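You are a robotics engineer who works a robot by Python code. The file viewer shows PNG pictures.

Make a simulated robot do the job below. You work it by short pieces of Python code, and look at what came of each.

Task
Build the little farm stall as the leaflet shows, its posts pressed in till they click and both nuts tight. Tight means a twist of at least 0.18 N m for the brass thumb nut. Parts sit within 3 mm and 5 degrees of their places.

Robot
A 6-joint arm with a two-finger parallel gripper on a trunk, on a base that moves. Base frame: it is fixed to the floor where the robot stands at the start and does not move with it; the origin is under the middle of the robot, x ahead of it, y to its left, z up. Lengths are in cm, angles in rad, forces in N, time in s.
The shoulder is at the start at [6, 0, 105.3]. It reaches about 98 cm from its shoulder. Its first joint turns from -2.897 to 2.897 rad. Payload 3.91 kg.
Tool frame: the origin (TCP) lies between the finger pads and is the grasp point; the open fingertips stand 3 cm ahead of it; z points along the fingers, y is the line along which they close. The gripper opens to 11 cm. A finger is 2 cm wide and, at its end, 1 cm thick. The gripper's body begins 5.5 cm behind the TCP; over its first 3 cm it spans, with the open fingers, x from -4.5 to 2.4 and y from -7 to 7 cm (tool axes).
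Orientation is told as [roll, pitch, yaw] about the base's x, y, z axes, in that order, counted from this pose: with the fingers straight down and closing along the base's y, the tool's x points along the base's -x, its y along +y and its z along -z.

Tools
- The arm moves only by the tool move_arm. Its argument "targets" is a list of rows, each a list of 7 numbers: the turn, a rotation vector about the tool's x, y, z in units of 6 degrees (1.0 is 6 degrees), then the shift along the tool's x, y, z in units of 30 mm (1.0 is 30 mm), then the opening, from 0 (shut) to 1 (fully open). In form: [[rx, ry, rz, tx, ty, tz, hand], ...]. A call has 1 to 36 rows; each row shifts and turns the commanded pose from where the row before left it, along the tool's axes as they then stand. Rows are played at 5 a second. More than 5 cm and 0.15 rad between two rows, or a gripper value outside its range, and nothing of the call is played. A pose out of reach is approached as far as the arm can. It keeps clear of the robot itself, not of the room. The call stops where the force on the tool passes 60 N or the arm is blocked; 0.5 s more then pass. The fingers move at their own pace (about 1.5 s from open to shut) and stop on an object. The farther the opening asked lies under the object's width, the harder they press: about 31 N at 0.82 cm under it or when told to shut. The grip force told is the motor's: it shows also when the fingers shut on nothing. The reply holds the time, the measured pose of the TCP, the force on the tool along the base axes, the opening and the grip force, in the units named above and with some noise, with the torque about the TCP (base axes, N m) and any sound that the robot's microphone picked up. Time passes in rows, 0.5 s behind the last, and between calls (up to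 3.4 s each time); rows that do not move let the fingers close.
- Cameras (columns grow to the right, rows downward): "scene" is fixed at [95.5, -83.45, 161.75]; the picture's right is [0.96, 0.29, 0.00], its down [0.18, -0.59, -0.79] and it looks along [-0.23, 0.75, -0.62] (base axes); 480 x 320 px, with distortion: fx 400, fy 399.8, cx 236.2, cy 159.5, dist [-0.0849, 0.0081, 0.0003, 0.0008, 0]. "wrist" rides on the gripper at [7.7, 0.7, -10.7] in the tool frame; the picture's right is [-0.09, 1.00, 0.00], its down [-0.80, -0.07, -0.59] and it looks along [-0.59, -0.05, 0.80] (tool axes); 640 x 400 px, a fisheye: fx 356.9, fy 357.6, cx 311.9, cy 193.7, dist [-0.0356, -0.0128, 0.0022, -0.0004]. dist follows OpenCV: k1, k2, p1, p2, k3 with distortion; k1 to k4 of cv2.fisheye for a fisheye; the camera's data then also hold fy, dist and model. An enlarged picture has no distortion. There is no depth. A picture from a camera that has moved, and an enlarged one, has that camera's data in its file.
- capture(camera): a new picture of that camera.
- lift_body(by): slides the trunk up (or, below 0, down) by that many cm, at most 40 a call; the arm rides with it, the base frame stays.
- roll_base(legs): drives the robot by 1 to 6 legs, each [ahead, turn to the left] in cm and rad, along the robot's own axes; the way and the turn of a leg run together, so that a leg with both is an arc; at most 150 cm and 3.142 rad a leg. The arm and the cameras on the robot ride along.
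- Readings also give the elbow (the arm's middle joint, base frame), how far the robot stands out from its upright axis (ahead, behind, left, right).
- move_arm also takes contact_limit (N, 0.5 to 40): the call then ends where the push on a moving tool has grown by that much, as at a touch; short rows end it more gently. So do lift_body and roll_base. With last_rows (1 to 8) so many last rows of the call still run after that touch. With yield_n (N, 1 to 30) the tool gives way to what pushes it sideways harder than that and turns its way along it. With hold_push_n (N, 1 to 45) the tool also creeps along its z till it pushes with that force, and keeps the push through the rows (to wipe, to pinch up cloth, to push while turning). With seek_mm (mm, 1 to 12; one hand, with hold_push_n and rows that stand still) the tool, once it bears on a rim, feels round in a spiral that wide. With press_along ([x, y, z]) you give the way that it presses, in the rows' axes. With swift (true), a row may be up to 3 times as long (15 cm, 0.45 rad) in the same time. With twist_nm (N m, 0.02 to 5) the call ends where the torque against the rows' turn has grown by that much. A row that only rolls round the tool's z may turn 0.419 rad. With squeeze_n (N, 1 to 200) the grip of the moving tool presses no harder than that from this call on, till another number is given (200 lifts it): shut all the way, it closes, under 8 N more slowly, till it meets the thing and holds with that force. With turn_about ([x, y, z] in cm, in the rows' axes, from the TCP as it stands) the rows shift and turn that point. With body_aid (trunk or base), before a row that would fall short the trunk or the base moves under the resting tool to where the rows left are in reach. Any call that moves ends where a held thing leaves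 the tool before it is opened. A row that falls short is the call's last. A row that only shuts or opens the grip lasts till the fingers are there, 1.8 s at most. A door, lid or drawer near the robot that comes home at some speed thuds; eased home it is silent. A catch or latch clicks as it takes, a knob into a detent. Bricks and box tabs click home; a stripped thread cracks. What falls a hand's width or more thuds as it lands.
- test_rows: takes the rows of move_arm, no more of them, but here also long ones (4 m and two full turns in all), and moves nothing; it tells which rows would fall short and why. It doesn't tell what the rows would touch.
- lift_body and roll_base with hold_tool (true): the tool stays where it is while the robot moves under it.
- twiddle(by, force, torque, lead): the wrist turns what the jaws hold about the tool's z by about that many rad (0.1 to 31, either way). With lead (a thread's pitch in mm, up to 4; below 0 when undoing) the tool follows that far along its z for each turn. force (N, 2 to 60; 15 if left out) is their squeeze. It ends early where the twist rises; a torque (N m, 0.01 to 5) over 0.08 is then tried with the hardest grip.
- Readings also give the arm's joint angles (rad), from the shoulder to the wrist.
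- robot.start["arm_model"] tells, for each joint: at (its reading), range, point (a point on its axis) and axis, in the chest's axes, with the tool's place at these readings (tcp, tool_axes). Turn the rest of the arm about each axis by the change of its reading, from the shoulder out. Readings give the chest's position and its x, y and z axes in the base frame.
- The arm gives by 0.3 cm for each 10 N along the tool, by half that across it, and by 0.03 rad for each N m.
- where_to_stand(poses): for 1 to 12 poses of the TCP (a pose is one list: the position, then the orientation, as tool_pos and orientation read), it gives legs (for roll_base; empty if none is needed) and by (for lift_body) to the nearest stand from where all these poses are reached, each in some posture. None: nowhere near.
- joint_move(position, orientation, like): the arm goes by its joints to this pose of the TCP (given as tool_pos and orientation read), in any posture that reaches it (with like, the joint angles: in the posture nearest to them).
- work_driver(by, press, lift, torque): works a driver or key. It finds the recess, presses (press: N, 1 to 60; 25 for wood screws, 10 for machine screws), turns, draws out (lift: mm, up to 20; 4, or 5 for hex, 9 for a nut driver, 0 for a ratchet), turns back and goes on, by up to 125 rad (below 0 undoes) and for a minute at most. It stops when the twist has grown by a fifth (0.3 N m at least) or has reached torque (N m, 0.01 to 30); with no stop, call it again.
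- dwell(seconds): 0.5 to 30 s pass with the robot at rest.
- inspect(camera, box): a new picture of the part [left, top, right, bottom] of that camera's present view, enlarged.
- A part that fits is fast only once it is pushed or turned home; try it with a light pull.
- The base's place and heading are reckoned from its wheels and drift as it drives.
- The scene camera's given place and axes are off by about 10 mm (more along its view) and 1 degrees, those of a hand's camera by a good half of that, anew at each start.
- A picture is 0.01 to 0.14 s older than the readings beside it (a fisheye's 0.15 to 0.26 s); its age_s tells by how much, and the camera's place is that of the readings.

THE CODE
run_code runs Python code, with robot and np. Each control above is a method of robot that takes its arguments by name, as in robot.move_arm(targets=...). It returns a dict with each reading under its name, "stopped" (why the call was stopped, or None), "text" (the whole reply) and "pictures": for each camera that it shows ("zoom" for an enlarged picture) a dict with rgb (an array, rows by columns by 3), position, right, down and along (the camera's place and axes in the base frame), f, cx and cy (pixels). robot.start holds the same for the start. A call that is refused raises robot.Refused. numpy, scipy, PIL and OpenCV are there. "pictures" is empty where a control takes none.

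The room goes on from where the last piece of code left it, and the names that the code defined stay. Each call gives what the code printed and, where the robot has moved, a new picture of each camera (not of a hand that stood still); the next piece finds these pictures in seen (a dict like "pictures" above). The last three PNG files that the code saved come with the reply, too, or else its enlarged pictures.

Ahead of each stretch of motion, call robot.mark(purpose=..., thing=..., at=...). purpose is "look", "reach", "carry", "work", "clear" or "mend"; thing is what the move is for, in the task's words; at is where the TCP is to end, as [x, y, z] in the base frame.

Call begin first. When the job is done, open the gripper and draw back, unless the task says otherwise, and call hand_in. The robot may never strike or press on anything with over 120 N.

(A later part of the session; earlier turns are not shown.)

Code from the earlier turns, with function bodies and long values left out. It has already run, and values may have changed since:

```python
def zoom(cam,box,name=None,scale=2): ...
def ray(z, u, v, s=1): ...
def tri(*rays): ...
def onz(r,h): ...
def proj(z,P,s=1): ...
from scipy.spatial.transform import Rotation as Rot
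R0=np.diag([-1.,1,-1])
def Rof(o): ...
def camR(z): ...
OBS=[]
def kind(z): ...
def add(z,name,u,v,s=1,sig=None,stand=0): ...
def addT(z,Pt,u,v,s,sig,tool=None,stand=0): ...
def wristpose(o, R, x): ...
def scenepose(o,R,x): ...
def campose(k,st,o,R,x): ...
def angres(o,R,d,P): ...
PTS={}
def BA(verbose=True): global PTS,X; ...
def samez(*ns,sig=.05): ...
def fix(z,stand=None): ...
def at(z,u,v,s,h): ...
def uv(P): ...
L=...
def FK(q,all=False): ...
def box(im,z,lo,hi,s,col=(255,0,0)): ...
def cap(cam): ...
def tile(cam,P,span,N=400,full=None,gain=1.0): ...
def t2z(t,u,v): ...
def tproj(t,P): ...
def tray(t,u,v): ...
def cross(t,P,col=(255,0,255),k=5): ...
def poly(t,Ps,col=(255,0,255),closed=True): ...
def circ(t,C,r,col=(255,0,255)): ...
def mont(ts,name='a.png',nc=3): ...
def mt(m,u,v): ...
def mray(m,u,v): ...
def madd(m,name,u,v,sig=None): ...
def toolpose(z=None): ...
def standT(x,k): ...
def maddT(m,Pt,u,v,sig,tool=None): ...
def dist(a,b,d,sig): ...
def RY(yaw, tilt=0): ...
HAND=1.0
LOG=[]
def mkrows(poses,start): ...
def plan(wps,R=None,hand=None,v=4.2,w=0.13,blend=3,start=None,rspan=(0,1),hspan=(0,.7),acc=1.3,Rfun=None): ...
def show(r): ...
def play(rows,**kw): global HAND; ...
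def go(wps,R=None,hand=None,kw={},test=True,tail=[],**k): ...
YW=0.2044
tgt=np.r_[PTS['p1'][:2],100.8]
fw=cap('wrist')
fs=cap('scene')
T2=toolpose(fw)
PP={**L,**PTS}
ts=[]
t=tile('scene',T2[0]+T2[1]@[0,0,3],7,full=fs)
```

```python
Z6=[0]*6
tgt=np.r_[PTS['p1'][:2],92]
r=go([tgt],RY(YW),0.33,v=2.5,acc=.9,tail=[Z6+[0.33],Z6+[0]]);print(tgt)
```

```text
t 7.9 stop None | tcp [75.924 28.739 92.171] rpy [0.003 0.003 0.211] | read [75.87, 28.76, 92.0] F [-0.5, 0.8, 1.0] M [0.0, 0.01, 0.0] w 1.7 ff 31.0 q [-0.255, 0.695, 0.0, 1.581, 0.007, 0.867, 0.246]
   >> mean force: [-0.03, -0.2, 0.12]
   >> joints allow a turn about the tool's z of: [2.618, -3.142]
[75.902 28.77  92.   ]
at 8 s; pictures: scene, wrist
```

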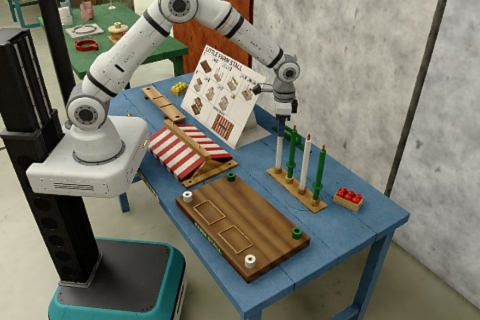

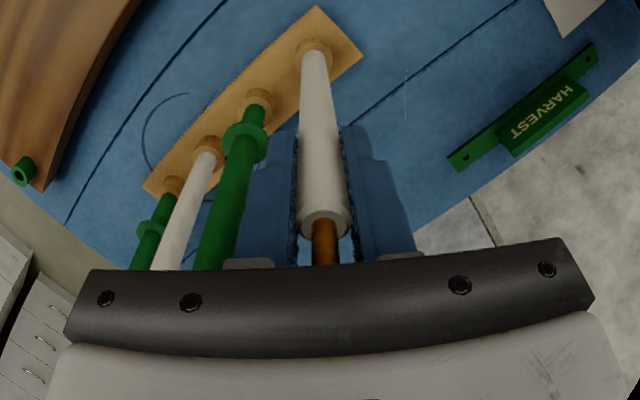

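```python
fw=cap('wrist');G=toolpose(fw)
ts=[]
for n in ['gR','sgL','sgR']:
    t=tile('wrist',PTS[n],5,full=fw);cross(t,PTS[n]);ts.append(t)
mont(ts,'c.png')
robot.mark(purpose='carry',thing='white post',at=[*PTS['wL'][:2],95.5])
p=G[0]
tgt=np.r_[PTS['wL'][:2],99.0]
wp=[[p[0],p[1],101],np.r_[PTS['wL'][:2],101.5],tgt]
go(wp,RY(YW),test='only',blend=[4.5,3])
r=go(wp,RY(YW),blend=[4.5,3],v=3.8,acc=1.0);print(tgt)
fw=cap('wrist');fs=cap('scene')
P=PTS['wL']+[0,0,2]
ts=[tile('wrist',P,7,600,fw),tile('scene',P,7,600,fs)]
for t in ts: cross(t,PTS['wL'])
mont(ts,'a.png')
```

```text
14 every row is in reach
t 11.3 stop None | tcp [51.973  3.238 98.649] rpy [-0.001 -0.002  0.202] | read [52.04, 3.1, 98.61] F [-0.1, -0.7, -0.9] M [-0.03, -0.02, 0.05] w 1.69 ff 30.9 q [0.176, -0.03, 0.0, 2.485, -0.002, 0.684, -0.173]
   >> joints allow a turn about the tool's z of: [3.142, -2.793]
[52.158  2.997 99.   ]
at 11 s; pictures: scene, wrist, c.png, a.png
```

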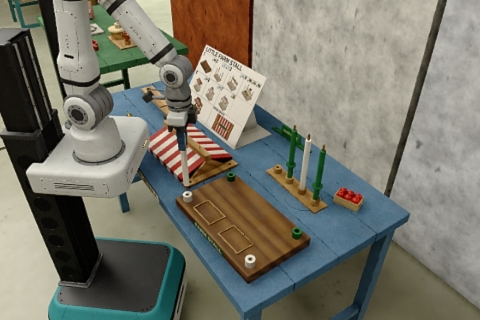

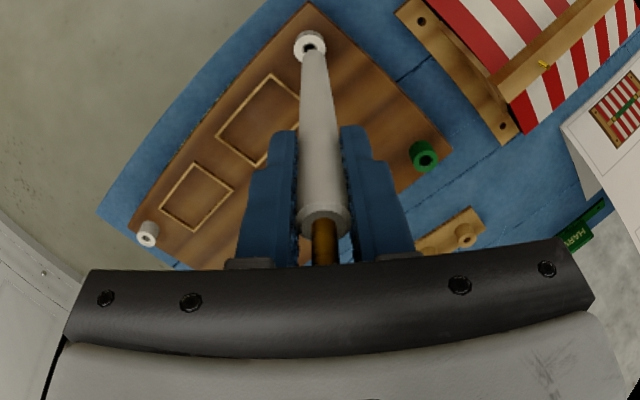

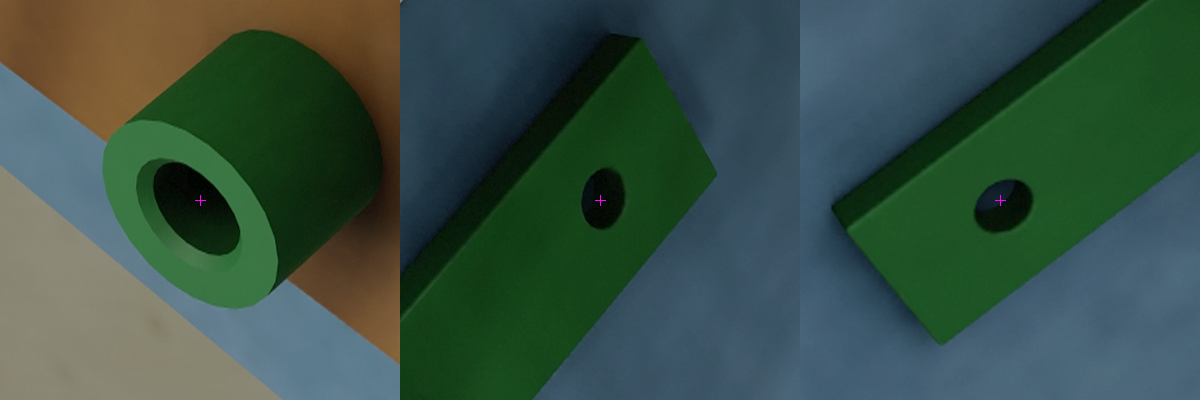

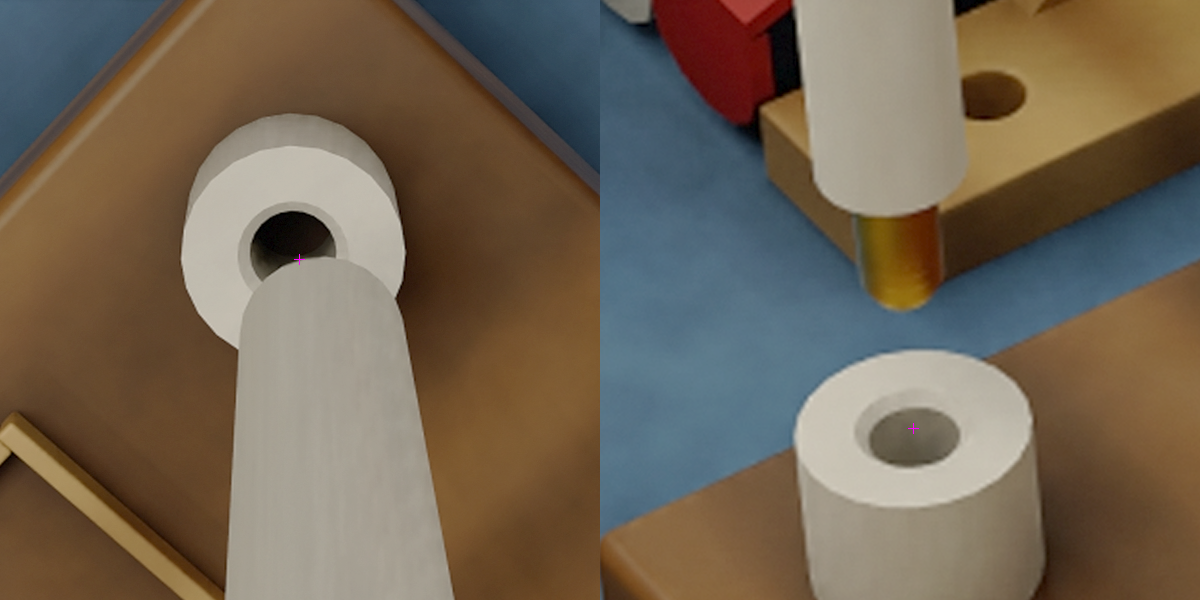

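```python
for n,u,v in [('gR',190.5,214),('sgL',603,198),('sgR',1004,206)]: madd('c',n,u,v,.0015)
madd('a','wL',293,254,.0008)
B=tri(mray('a',322,336),mray('a',891,165));S=tri(mray('a',293,254),mray('a',913,428));print(B,S,S[0]-B[0])
T=toolpose(fw);print('in tool',T[1].T@(B[0]-T[0]))
ts=[]
for n in ['wR','gL','rhFR','rhBR','studR','fL1','fR1','fR2','fR3']:
    t=tile('wrist',PTS[n],5,full=fw);cross(t,PTS[n]);ts.append(t)
mont(ts,'b.png')
```

```text
(array([52.08 ,  3.232, 81.518]), array([0.024, 0.024])) (array([52.133,  2.941, 77.704]), array([0.047, 0.047])) [ 0.053 -0.291 -3.814]
in tool [-0.063 -0.014 17.132]
at 11 s; pictures: b.png
```

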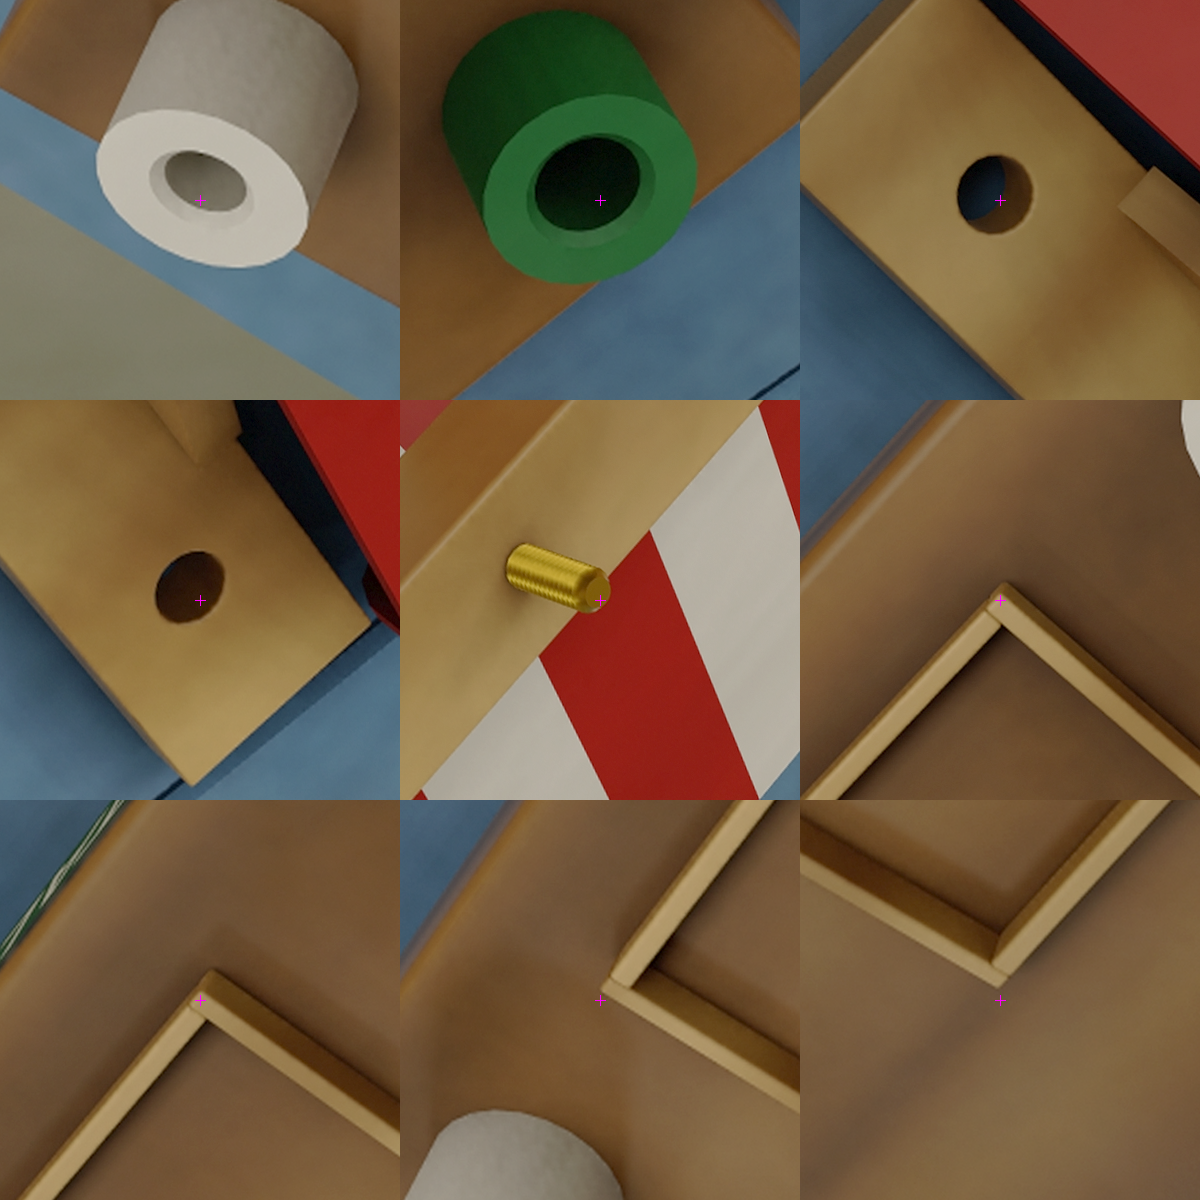

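```python
OBS[:]=[o for o in OBS if o[5]!='studR']
for n,u,v in [('wR',202.5,188),('gL',590.5,189),('rhFR',995,194),('rhBR',190,587),('studR',597,593),('fL1',1001,594),('fR1',201,990),('fR2',601,989),('fR3',1002,989)]: madd('b',n,u,v,.002)
def press(d,extra=.8,lim=28,free=1.5):
    T=toolpose();p,R=T;D=-d[2]
    zs=[free*.4,free*.8,free*1.15]+list(np.arange(free*1.15+.4,D-.3,.4))+list(np.arange(D-.3,D+extra+.01,.15))
    fr=[.5,.9]+[1]*50
    poses=[(p+[d[0]*f,d[1]*f,-z],R,HAND) for z,f in zip(zs,fr)]
    r=play(mkrows(poses,T)+[Z6+[HAND]]*2,contact_limit=lim);print('seat z',p[2]-D);return r
robot.mark(purpose='work',thing='white post',at=[52.03,2.95,94.8])
r=press(S[0]-B[0])
fw=cap('wrist');fs=cap('scene')
P=PTS['wL']
ts=[tile('wrist',P,7,600,fw),tile('scene',P,7,600,fs)]
for t in ts: cross(t,PTS['wL'])
mont(ts,'a.png')
```

```text
t 15.0 stop None | tcp [52.299  2.876 94.813] rpy [ 0.001 -0.     0.201] | read [52.27, 2.84, 94.86] F [-1.1, 0.7, 19.3] M [-0.01, 0.2, 0.0] w 1.69 ff 30.6 q [0.185, 0.075, 0.0, 2.52, -0.002, 0.546, -0.182]
   >> mean force: [-0.64, -0.05, 18.6]
   >> joints allow a turn about the tool's z of: [3.142, -2.793]
   >> heard: snap
seat z 94.83499802648598
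at 15 s; pictures: scene, wrist, a.png
```

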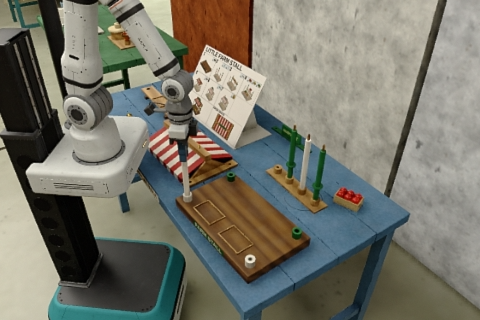

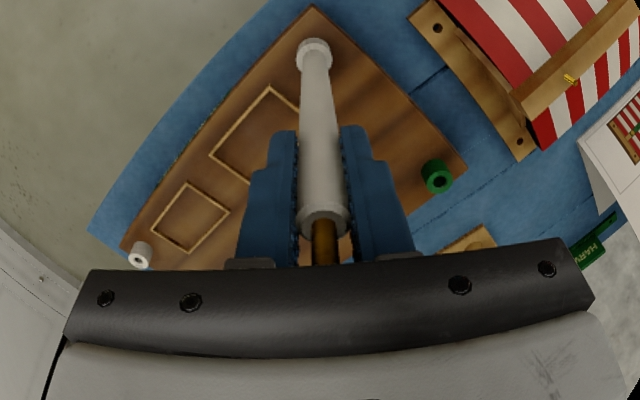

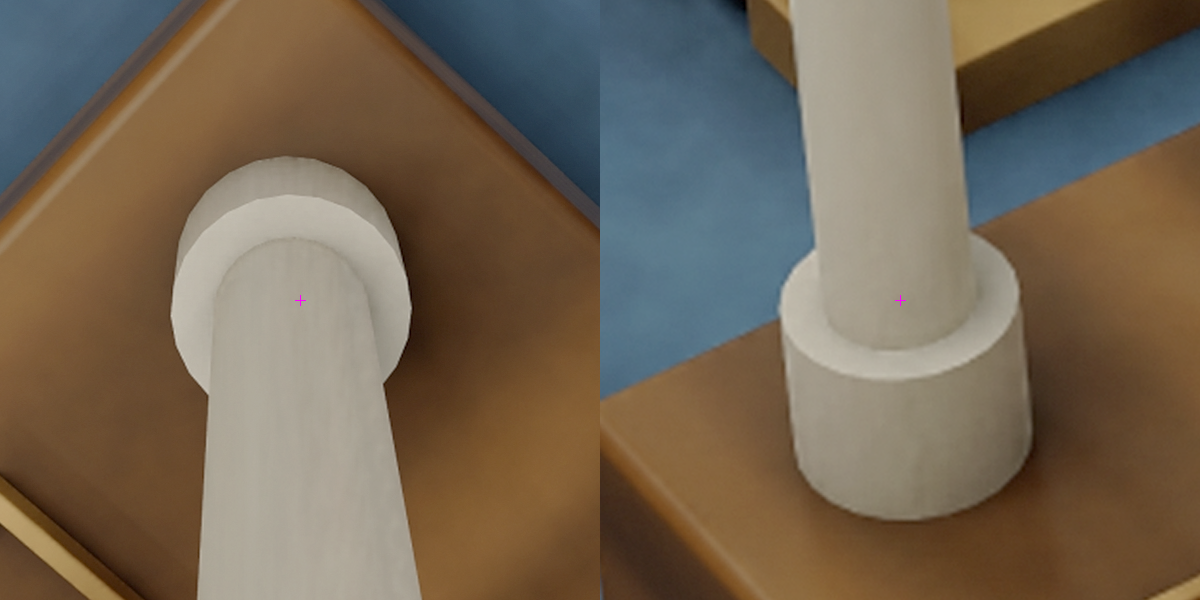

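```python
def up(dz,n=3,**kw): return play([[0,0,0,0,0,-dz/3,HAND]]+[Z6+[HAND]]*n,**kw)
r=up(0.2,2)
fz=r['mean force'][2]
if fz>0: r=up((fz+3)*0.03,2)
```

```text
t 15.7 stop None | tcp [52.307  2.887 94.811] rpy [ 0.001 -0.     0.201] | read [52.27, 2.85, 94.86] F [-1.2, 0.3, 12.0] M [-0.02, 0.15, 0.0] w 1.69 ff 31.1 q [0.185, 0.073, 0.0, 2.52, -0.002, 0.548, -0.182]
   >> mean force: [-0.74, -0.18, 11.76]
   >> joints allow a turn about the tool's z of: [3.142, -2.793]
t 16.4 stop None | tcp [52.308  2.886 94.812] rpy [ 0.001 -0.     0.201] | read [52.27, 2.85, 94.86] F [0.2, -0.7, 1.0] M [0.01, 0.05, 0.02] w 1.69 ff 31.1 q [0.185, 0.072, 0.0, 2.522, -0.002, 0.548, -0.182]
   >> mean force: [0.26, 0.19, 0.55]
   >> joints allow a turn about the tool's z of: [3.142, -2.793]
at 16 s; pictures: scene, wrist
```

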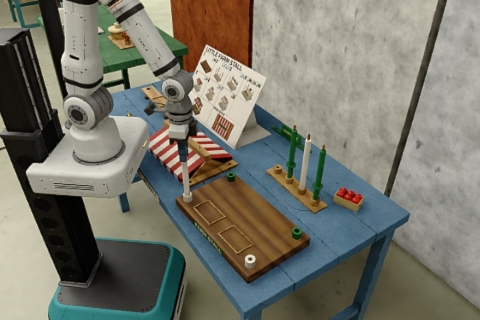

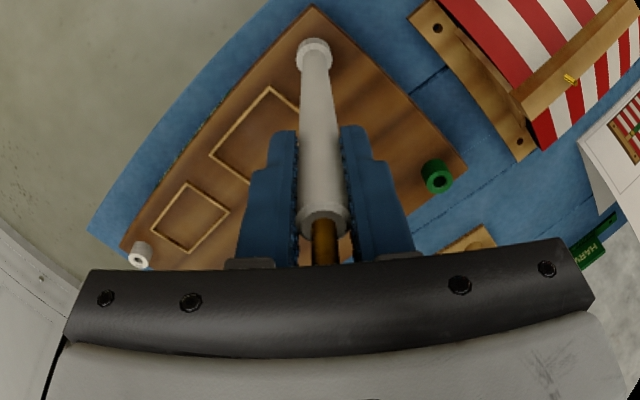

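```python
r=up(0.17,2)
```

```text
t 17.1 stop None | tcp [52.288  2.881 94.81 ] rpy [ 0.001 -0.001  0.201] | read [52.25, 2.84, 94.86] F [2.2, 0.4, -5.3] M [0.05, -0.03, 0.02] w 1.69 ff 31.2 q [0.187, 0.068, 0.0, 2.524, 0.0, 0.546, -0.183]
   >> mean force: [2.39, 0.31, -5.88]
   >> joints allow a turn about the tool's z of: [3.142, -2.793]
at 17 s; pictures: scene, wrist
```

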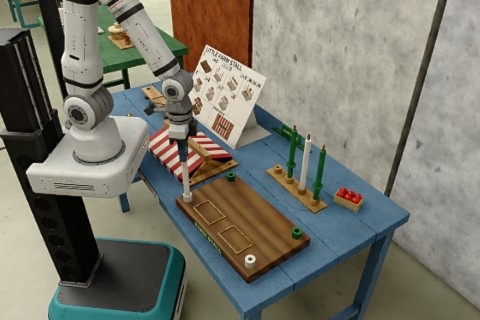

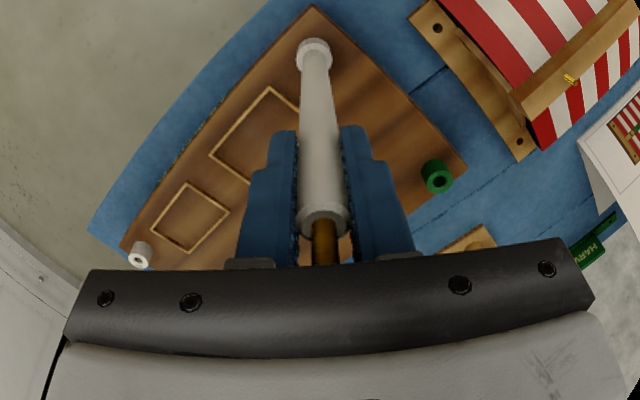

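```python
CMD=(np.array([52.289,2.844,95.106]),Rof([.002,-.002,.1992]))
def play(rows,**kw):
    global HAND,CMD
    for i in range(0,len(rows),36):
        r=robot.move_arm(targets=rows[i:i+36],**kw)
        HAND=rows[i:i+36][-1][6]
        p,R=CMD
        for a in rows[i:i+36]:
            p=p+R@np.array(a[3:6])*3;R=R@Rot.from_rotvec(np.array(a[:3])*np.radians(6)).as_matrix()
        CMD=(p,R)
        if r['stopped'] or 'hold_push_n' in kw or 'yield_n' in kw:
            CMD=toolpose();break
    show(r);print('   cmd',CMD[0],Rot.from_matrix(CMD[1]@R0.T).as_euler('xyz'));return r
def go(wps,R=None,hand=None,kw={},test=True,tail=[],first=None,**k):
    global HAND
    old=HAND;head=[]
    if first is not None: HAND=first;head=[Z6+[first]]
    poses,start=plan(wps,R,hand,start=CMD,**k);rows=head+mkrows(poses,start)+tail
    HAND=old
    if test:
        tx=robot.test_rows(targets=rows if len(rows)<=36 else mkrows(poses[::-2][::-1],start))['text']
        if test=='only' or 'every row is in reach' not in tx:
            print(len(rows),tx)
            if test=='only':return
            raise RuntimeError('not in reach')
    return play(rows,**kw)
def fetch(n):
    p=CMD[0];q=PTS[n]
    robot.mark(purpose='clear',thing='post',at=[p[0],p[1],103.5])
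    play([Z6+[0.36]])
    robot.mark(purpose='reach',thing=('white' if n in('p1','p3') else 'green')+' post',at=[q[0],q[1],92])
    return go([[p[0],p[1],104.5],[q[0],q[1],103],[q[0],q[1],92]],RY(YW),blend=[3.5,4],acc=1.1)
r=fetch('p2')
fw=cap('wrist');fs=cap('scene');T=toolpose(fw)
P=PTS['p2']+[0,0,-2.5]
ts=[tile('wrist',P,6,400,fw),tile('scene',P-[0,0,4],6,400,fs),tile('scene',np.r_[PTS['wL'][:2],98.65],5,400,fs)]
for t in ts[:2]: circ(t,P,.9);cross(t,T[0]+T[1]@[0,0,-1.5],(0,255,255))
cross(ts[2],np.r_[PTS['wL'][:2],98.65])
mont(ts,'a.png')
```

```text
t 18.3 stop None | tcp [52.055  2.86  94.888] rpy [ 0.001 -0.001  0.203] | read [52.11, 2.79, 94.77] F [-0.7, -0.4, -0.6] M [0.0, -0.02, 0.02] w 3.99 ff 0.1 q [0.187, 0.07, 0.0, 2.525, -0.002, 0.546, -0.183]
   >> mean force: [0.17, 0.01, 0.26]
   >> joints allow a turn about the tool's z of: [3.142, -2.793]
   cmd [52.289  2.844 95.106] [ 0.002 -0.002  0.199]
t 22.1 stop None | tcp [80.737 24.781 91.752] rpy [-0.    -0.     0.203] | read [80.79, 24.78, 91.8] F [0.0, 0.0, 0.8] M [0.01, -0.05, -0.02] w 3.99 ff 0.1 q [-0.164, 0.757, 0.0, 1.468, -0.002, 0.916, 0.168]
   >> joints allow a turn about the tool's z of: [2.793, -3.142]
   cmd [80.934 24.526 92.   ] [0.    0.    0.204]
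at 22 s; pictures: scene, wrist, a.png
```

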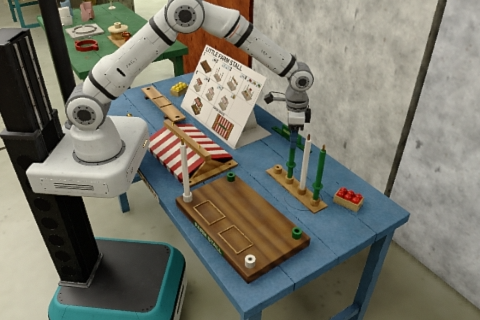

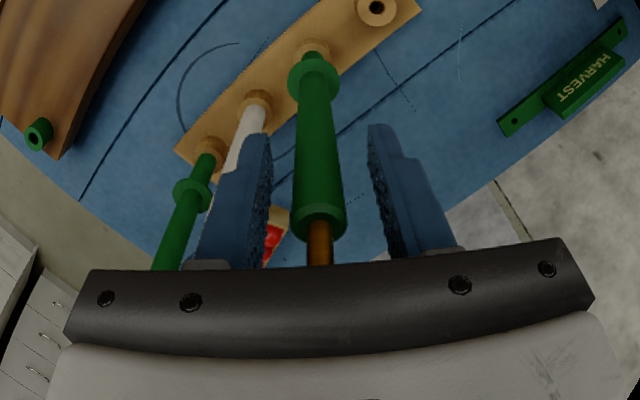

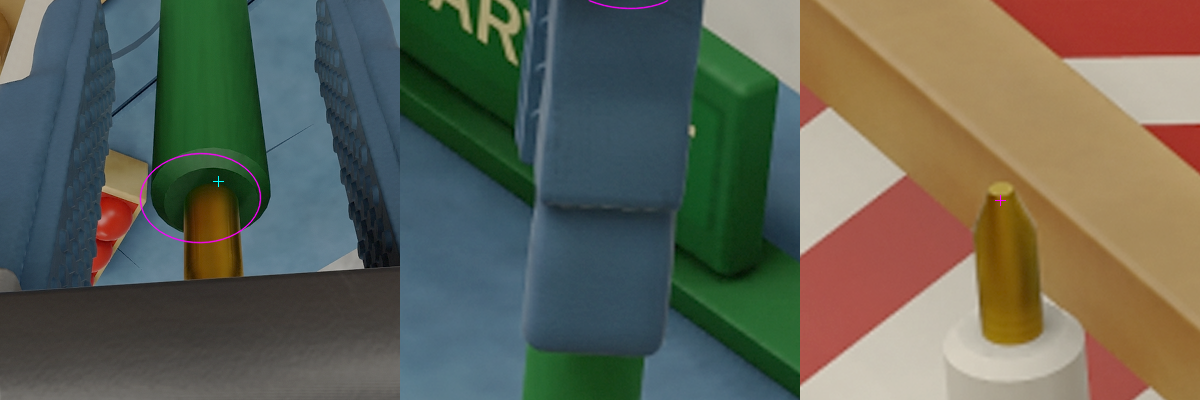

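```python
def carry(s,thing):
    global fw,fs
    r=play([Z6+[0]])
    assert 1.4<r['grip_width']<2
    robot.mark(purpose='carry',thing=thing,at=[*PTS[s][:2],94.8])
    p=CMD[0]
    r=go([[p[0],p[1],101],np.r_[PTS[s][:2],101.5],np.r_[PTS[s][:2],98.5]],RY(YW),blend=[4.5,3],v=3.8,acc=1.0)
    fw=cap('wrist');fs=cap('scene');T=toolpose(fw)
    P=PTS[s]+[0,0,2]
    ts=[tile('wrist',P,7,600,fw,1.2),tile('scene',P,7,600,fs,1.2)]
    for t in ts: cross(t,PTS[s]);cross(t,T[0]+T[1]@[0,0,17],(0,255,255))
    mont(ts,'a.png')
carry('gL','green post')
```

```text
t 23.1 stop None | tcp [80.752 24.651 91.897] rpy [-0.004 -0.002  0.204] | read [80.79, 24.66, 91.79] F [0.0, -0.5, -0.5] M [-0.09, -0.04, -0.02] w 1.74 ff 31.0 q [-0.164, 0.756, 0.0, 1.468, -0.005, 0.918, 0.171]
   >> mean force: [0.25, -0.36, -0.09]
   >> joints allow a turn about the tool's z of: [2.793, -3.142]
   cmd [80.934 24.526 92.   ] [0.    0.    0.204]
t 25.9 stop None | tcp [62.008 16.77  98.351] rpy [ 0.  -0.   0.2] | read [62.18, 16.76, 98.31] F [-0.7, -0.3, -0.3] M [-0.01, 0.01, 0.01] w 1.74 ff 30.8 q [-0.148, 0.246, 0.0, 2.138, -0.002, 0.756, 0.152]
   >> joints allow a turn about the tool's z of: [2.793, -3.142]
   cmd [62.282 16.647 98.5  ] [0.    0.    0.204]
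at 26 s; pictures: scene, wrist, a.png
```

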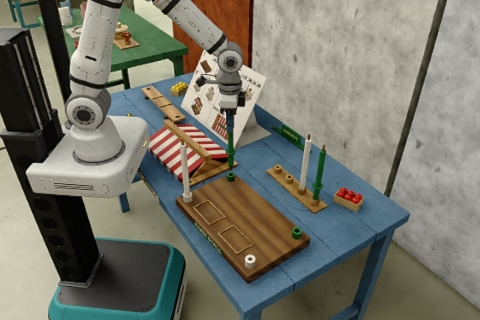

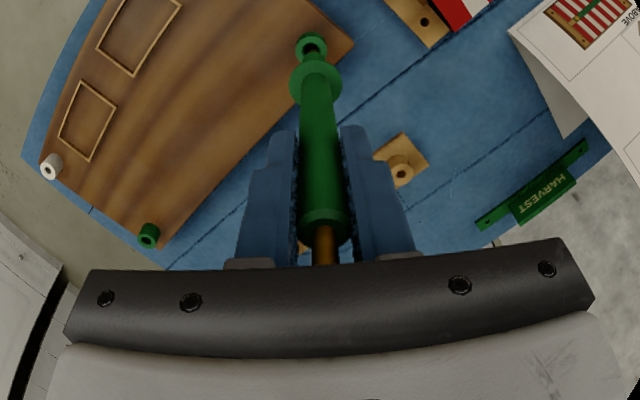

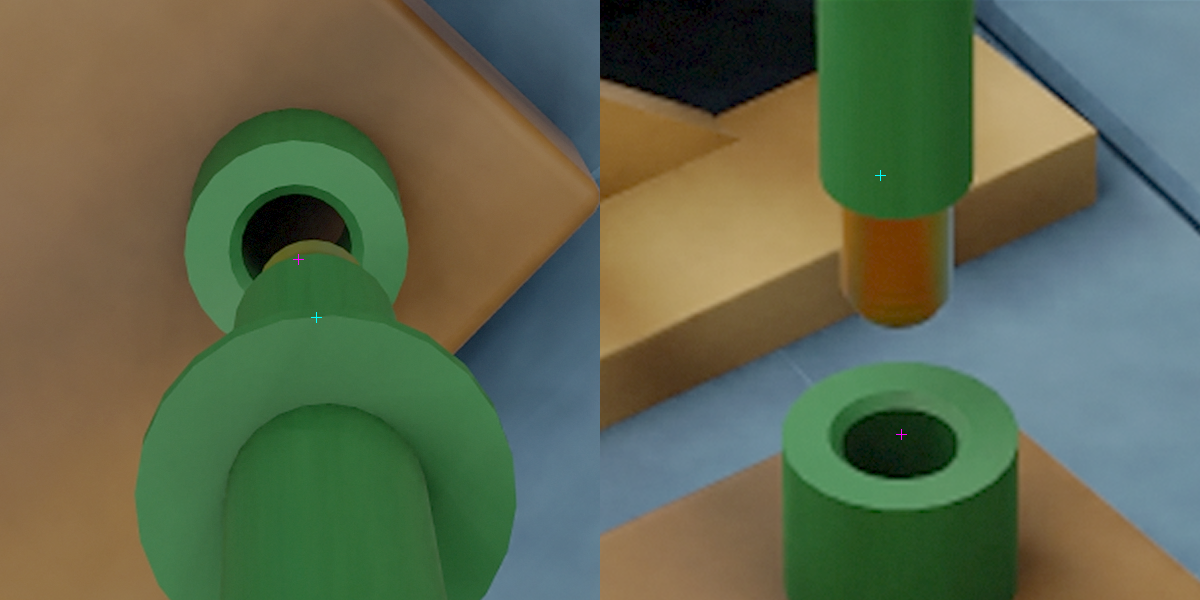

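```python
def seat(b,s,thing):
    B=tri(mray('a',*b[:2]),mray('a',*b[2:]));S=tri(mray('a',*s[:2]),mray('a',*s[2:]));d=S[0]-B[0];print(B,S,d)
    assert np.hypot(*d[:2])<.6 and 3.1<-d[2]<4.4
    robot.mark(purpose='work',thing=thing,at=list(CMD[0]+d))
    r=press(d,free=1.3)
    if 'snap' in r['text'] or 'click' in r['text']:
        fz=r.get('mean force',r['contact_force'])[2]
        r=up((fz+4)*0.035,2)
    return r
r=seat((315,329,897,172),(297,248,901.5,436),'green post')
ts=[tile('wrist',PTS['gL'],7,400),tile('scene',PTS['gL'],7,400)];mont(ts,'b.png')
```

```text
(array([62.171, 16.798, 81.399]), array([0.038, 0.038])) (array([62.224, 16.646, 77.603]), array([0.064, 0.064])) [ 0.054 -0.152 -3.796]
t 29.6 stop None | tcp [62.161 16.538 94.614] rpy [-0.001 -0.004  0.204] | read [62.2, 16.6, 94.51] F [-0.3, -1.0, 20.6] M [-0.06, 0.09, 0.04] w 1.74 ff 31.3 q [-0.143, 0.319, 0.0, 2.168, -0.002, 0.653, 0.147]
   >> mean force: [-0.76, -0.56, 20.68]
   >> joints allow a turn about the tool's z of: [2.793, -3.142]
   >> heard: snap
   cmd [62.335 16.495 93.954] [0.    0.    0.204]
seat z 94.55474636542685
t 30.3 stop None | tcp [62.173 16.532 94.618] rpy [-0.001 -0.004  0.204] | read [62.21, 16.59, 94.51] F [-0.6, -0.6, -2.3] M [0.04, -0.07, 0.06] w 1.74 ff 31.0 q [-0.143, 0.316, 0.0, 2.169, -0.002, 0.653, 0.147]
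   >> mean force: [-1.0, -0.58, -1.53]
   >> joints allow a turn about the tool's z of: [2.793, -3.142]
   cmd [62.335 16.495 94.818] [0.    0.    0.204]
at 30 s; pictures: scene, wrist, b.png
```

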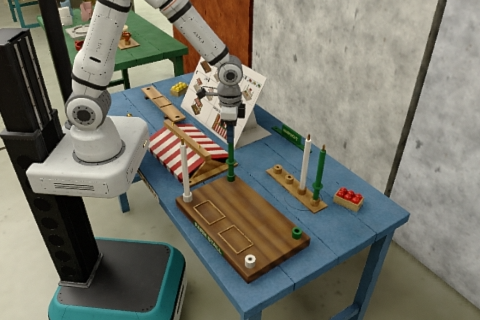

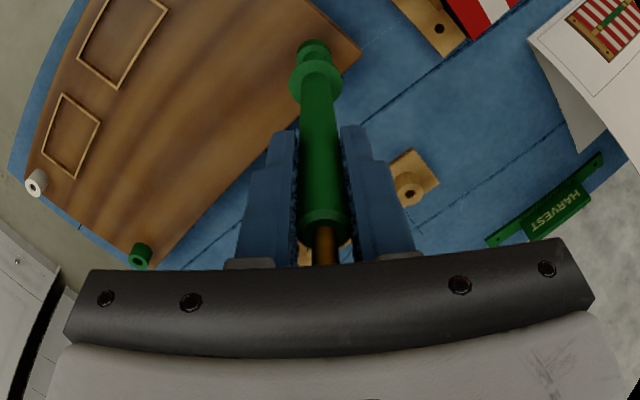

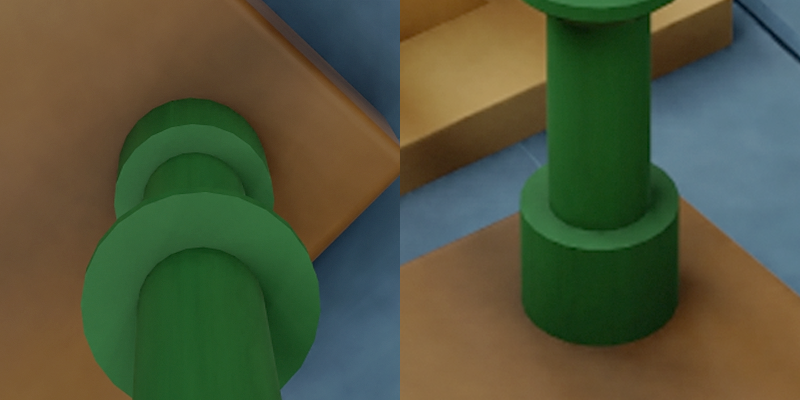

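```python
r=fetch('p3')
assert r['stopped'] is None and np.linalg.norm(r['contact_force'])<3
carry('wR','white post')
```

```text
t 31.1 stop None | tcp [62.146 16.693 94.652] rpy [-0.    -0.004  0.205] | read [62.11, 16.42, 94.63] F [-0.7, 0.2, -0.3] M [-0.01, -0.03, -0.03] w 3.98 ff 0.1 q [-0.143, 0.314, 0.0, 2.169, -0.002, 0.654, 0.145]
   >> mean force: [-0.38, -0.2, -1.04]
   >> joints allow a turn about the tool's z of: [2.793, -3.142]
   cmd [62.335 16.495 94.818] [0.    0.    0.204]
t 34.4 stop None | tcp [85.865 20.316 91.932] rpy [-0.    -0.003  0.203] | read [85.88, 20.26, 91.79] F [-0.2, -0.6, -0.2] M [0.03, 0.0, 0.0] w 3.98 ff 0.0 q [-0.073, 0.834, 0.0, 1.314, 0.0, 0.991, 0.075]
   >> joints allow a turn about the tool's z of: [2.793, -2.967]
   cmd [85.974 20.25  92.   ] [0.    0.    0.204]
t 35.1 stop None | tcp [85.641 20.364 91.942] rpy [ 0.    -0.003  0.206] | read [85.79, 20.16, 91.86] F [0.5, 0.2, -0.2] M [-0.05, -0.01, 0.02] w 1.66 ff 30.9 q [-0.073, 0.831, 0.0, 1.316, -0.002, 0.991, 0.075]
   >> mean force: [0.24, 0.29, 0.3]
   >> joints allow a turn about the tool's z of: [2.793, -2.967]
   cmd [85.974 20.25  92.   ] [0.    0.    0.204]
t 38.8 stop None | tcp [ 77.927 -15.728  98.27 ] rpy [-0.    -0.001  0.204] | read [77.87, -15.86, 98.27] F [0.9, -0.6, -0.3] M [-0.01, -0.01, 0.0] w 1.65 ff 31.1 q [0.525, 0.579, 0.0, 1.593, 0.0, 0.965, -0.525]
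   >> joints allow a turn about the tool's z of: [3.491, -2.443]
   cmd [ 77.851 -16.053  98.5  ] [0.    0.    0.204]
at 39 s; pictures: scene, wrist, a.png
```

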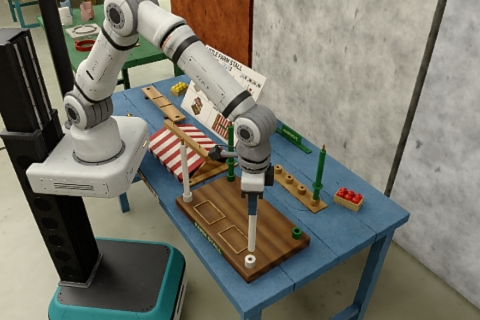

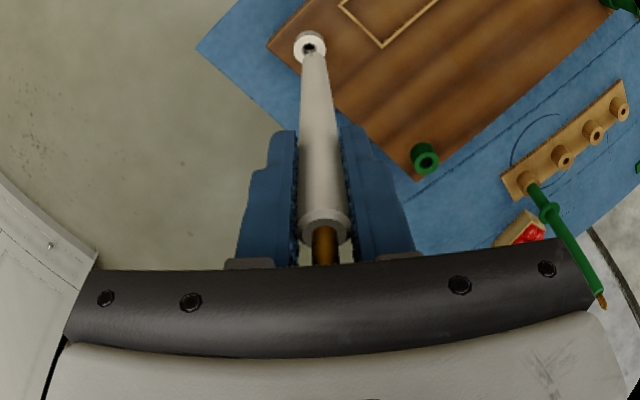

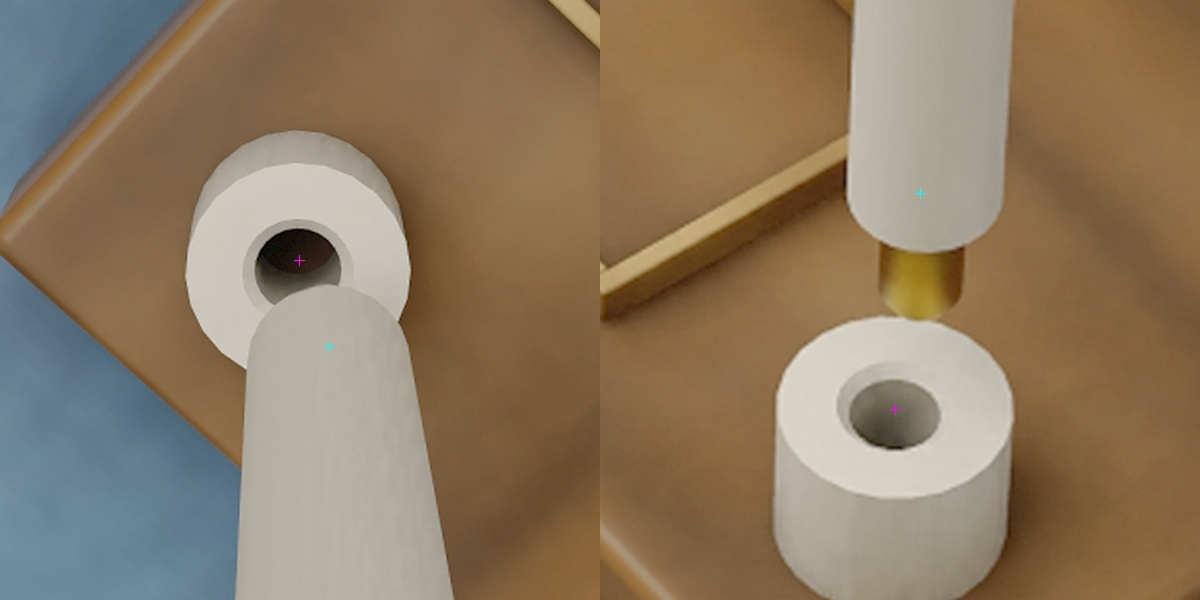

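```python
def seat(b,s,thing):
    B=tri(mray('a',*b[:2]),mray('a',*b[2:]));S=tri(mray('a',*s[:2]),mray('a',*s[2:]));d=S[0]-B[0];print(B,S,d)
    assert np.hypot(*d[:2])<.6 and 3.1<-d[2]<4.4
    robot.mark(purpose='work',thing=thing,at=list(CMD[0]+d))
    r=press(d,free=1.2)
    if 'snap' in r['text'] or 'click' in r['text']:
        fz=r.get('mean force',r['contact_force'])[2]
        r=up((fz+4)*0.038,2)
    return r
r=seat((328.5,363,925,193.5),(298,271,895,408),'white post')
ts=[tile('wrist',PTS['wR'],7,400),tile('scene',PTS['wR'],7,400)];mont(ts,'b.png')
```

```text
(array([ 78.064, -15.738,  81.341]), array([0.052, 0.052])) (array([ 77.912, -16.085,  77.791]), array([0.058, 0.058])) [-0.152 -0.346 -3.55 ]
t 42.4 stop None | tcp [ 77.603 -16.06   94.678] rpy [ 0.001 -0.005  0.206] | read [77.7, -16.1, 94.65] F [1.8, 1.4, 12.1] M [0.15, -0.13, 0.01] w 1.65 ff 31.0 q [0.534, 0.627, 0.0, 1.623, 0.003, 0.888, -0.536]
   >> mean force: [0.72, 1.22, 13.44]
   >> joints allow a turn about the tool's z of: [3.491, -2.443]
   >> heard: snap
   cmd [ 77.693 -16.4    94.201] [0.    0.    0.204]
seat z 94.72044847818296
t 43.1 stop None | tcp [ 77.605 -16.063  94.672] rpy [ 0.001 -0.004  0.206] | read [77.71, -16.1, 94.65] F [3.1, 0.6, -1.7] M [0.07, -0.26, 0.0] w 1.65 ff 30.8 q [0.534, 0.623, 0.0, 1.627, 0.002, 0.888, -0.534]
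   >> mean force: [1.49, 0.12, -1.44]
   >> joints allow a turn about the tool's z of: [3.491, -2.443]
   cmd [ 77.693 -16.4    94.863] [0.    0.    0.204]
at 43 s; pictures: scene, wrist, b.png
```

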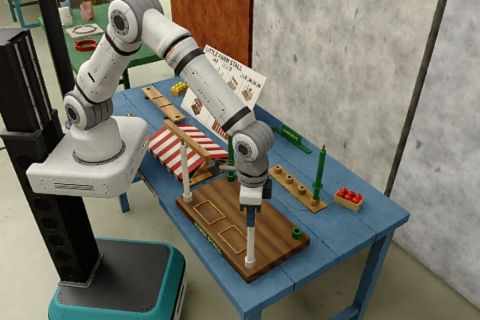

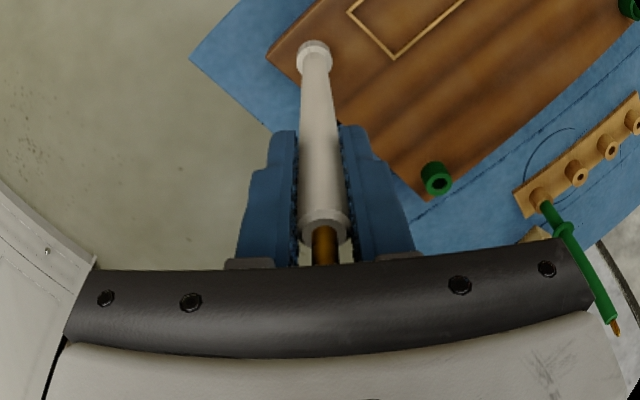

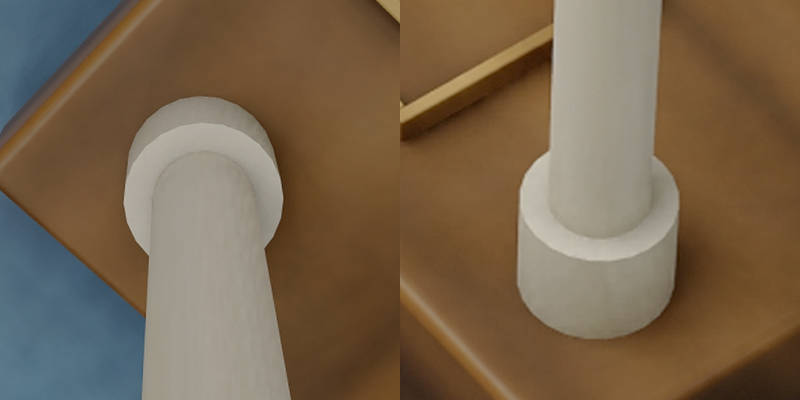

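```python
r=fetch('p4')
assert r['stopped'] is None and np.linalg.norm(r['contact_force'])<3
redT=[tile('wrist',[101.3,20,74],14,600),tile('scene',[101.3,20,74],14,600)];mont(redT,'c.png')
carry('gR','green post')
```

```text
t 43.9 stop None | tcp [ 77.569 -16.064  94.878] rpy [ 0.001 -0.004  0.206] | read [77.62, -16.26, 94.8] F [0.8, -0.2, -0.6] M [0.02, -0.01, 0.03] w 3.96 ff 0.1 q [0.534, 0.621, 0.0, 1.628, 0.002, 0.89, -0.536]
   >> mean force: [1.07, 0.55, -1.02]
   >> joints allow a turn about the tool's z of: [3.491, -2.443]
   cmd [ 77.693 -16.4    94.863] [0.    0.    0.204]
t 47.6 stop None | tcp [90.954 16.108 91.927] rpy [-0.003 -0.001  0.207] | read [90.92, 16.07, 91.77] F [-0.7, -0.3, 0.8] M [0.0, -0.03, 0.0] w 3.96 ff 0.0 q [0.005, 0.942, 0.0, 1.098, -0.002, 1.1, -0.003]
   >> joints allow a turn about the tool's z of: [2.967, -2.967]
   cmd [91.01  16.013 92.   ] [0.    0.    0.204]
t 48.4 stop None | tcp [90.955 16.114 91.957] rpy [-0.003 -0.001  0.207] | read [90.91, 16.08, 91.8] F [-0.2, -0.2, 0.3] M [-0.02, -0.02, 0.0] w 1.68 ff 31.5 q [0.005, 0.942, 0.0, 1.1, -0.003, 1.1, -0.003]
   >> mean force: [-0.01, -0.58, -0.19]
   >> joints allow a turn about the tool's z of: [2.967, -2.967]
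   cmd [91.01  16.013 92.   ] [0.    0.    0.204]
t 51.2 stop None | tcp [87.991 -2.19  98.284] rpy [-0.002 -0.     0.205] | read [87.94, -2.23, 98.23] F [-0.3, 0.5, -0.4] M [0.01, 0.04, 0.0] w 1.68 ff 31.3 q [0.276, 0.754, 0.0, 1.276, -0.002, 1.112, -0.274]
   >> joints allow a turn about the tool's z of: [3.142, -2.618]
   cmd [87.974 -2.406 98.5  ] [0.    0.    0.204]
at 51 s; pictures: scene, wrist, c.png, a.png
```

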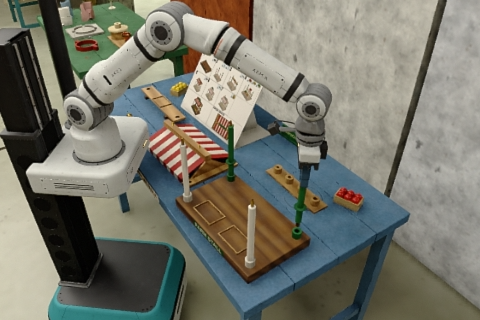

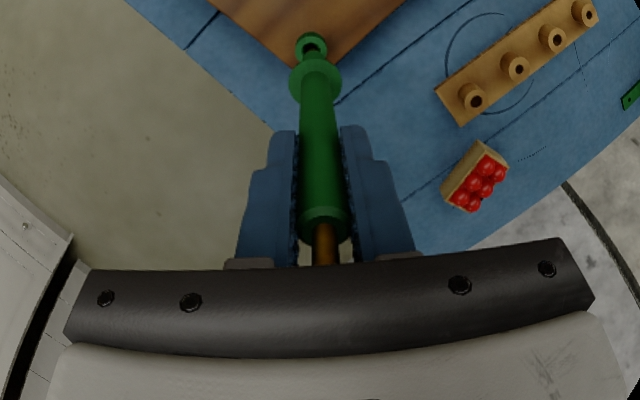

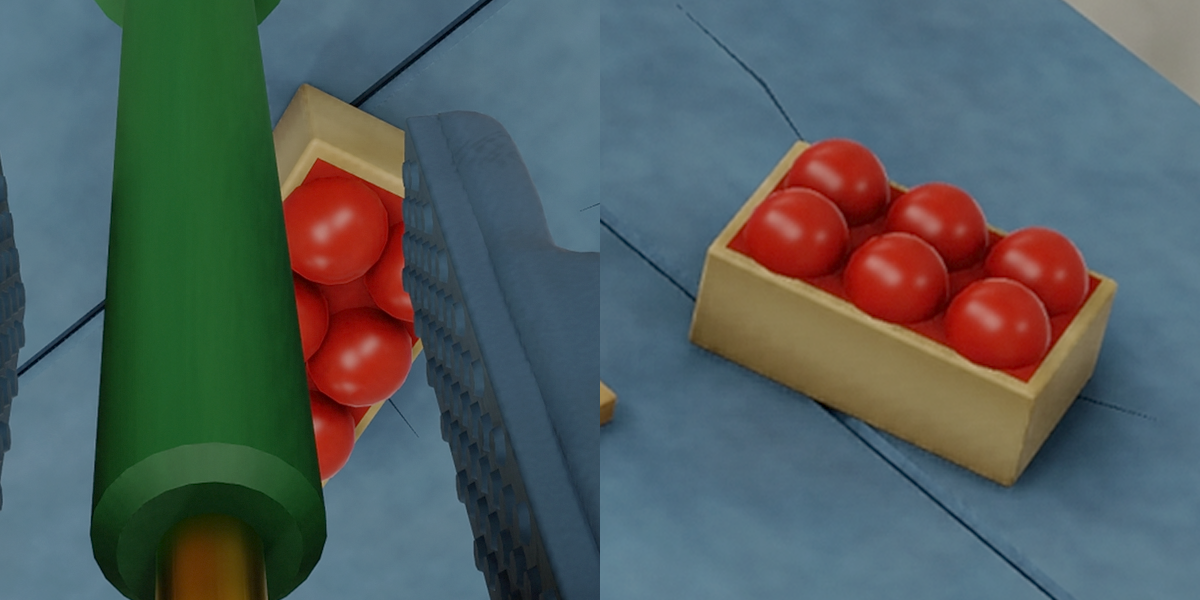

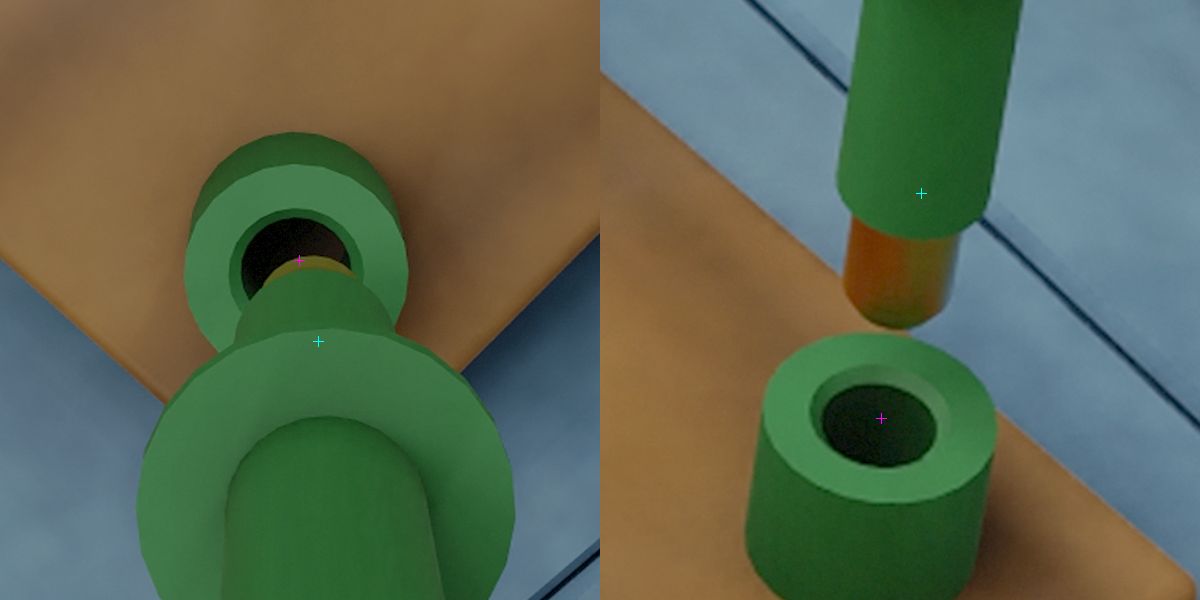

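```python
redT=[tile('wrist',[101.3,20,74],14,600),redT[1]];mont(redT,'c.png')
r=seat((316,346,914,184),(296.5,271,880,418),'green post')
ts=[tile('wrist',PTS['gR'],7,600),tile('scene',PTS['gR'],7,600),tile('scene',[15,61,74],36,600),tile('scene',[17,76,74],16,600)];mont(ts,'b.png',2)
```

```text
(array([87.962, -2.256, 81.472]), array([0.055, 0.055])) (array([88.031, -2.444, 77.749]), array([0.072, 0.072])) [ 0.068 -0.189 -3.723]
t 54.9 stop None | tcp [88.005 -2.423 94.798] rpy [ 0.001 -0.002  0.206] | read [88.02, -2.5, 94.69] F [-0.6, -0.6, 12.3] M [0.09, 0.16, -0.03] w 1.68 ff 31.3 q [0.279, 0.799, 0.0, 1.3, 0.002, 1.042, -0.279]
   >> mean force: [-0.49, 0.16, 11.66]
   >> joints allow a turn about the tool's z of: [3.142, -2.618]
   >> heard: snap
   cmd [88.039 -2.588 94.027] [0.    0.    0.204]
seat z 94.56141062495867
t 55.6 stop None | tcp [88.011 -2.409 94.803] rpy [ 0.    -0.002  0.205] | read [88.03, -2.48, 94.69] F [0.3, -2.9, 1.8] M [0.07, 0.08, -0.02] w 1.68 ff 31.0 q [0.279, 0.796, 0.0, 1.304, 0.0, 1.042, -0.278]
   >> mean force: [0.66, -2.14, 2.67]
   >> joints allow a turn about the tool's z of: [3.142, -2.618]
   cmd [88.039 -2.588 94.622] [0.    0.    0.204]
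at 56 s; pictures: scene, wrist, c.png, b.png
```

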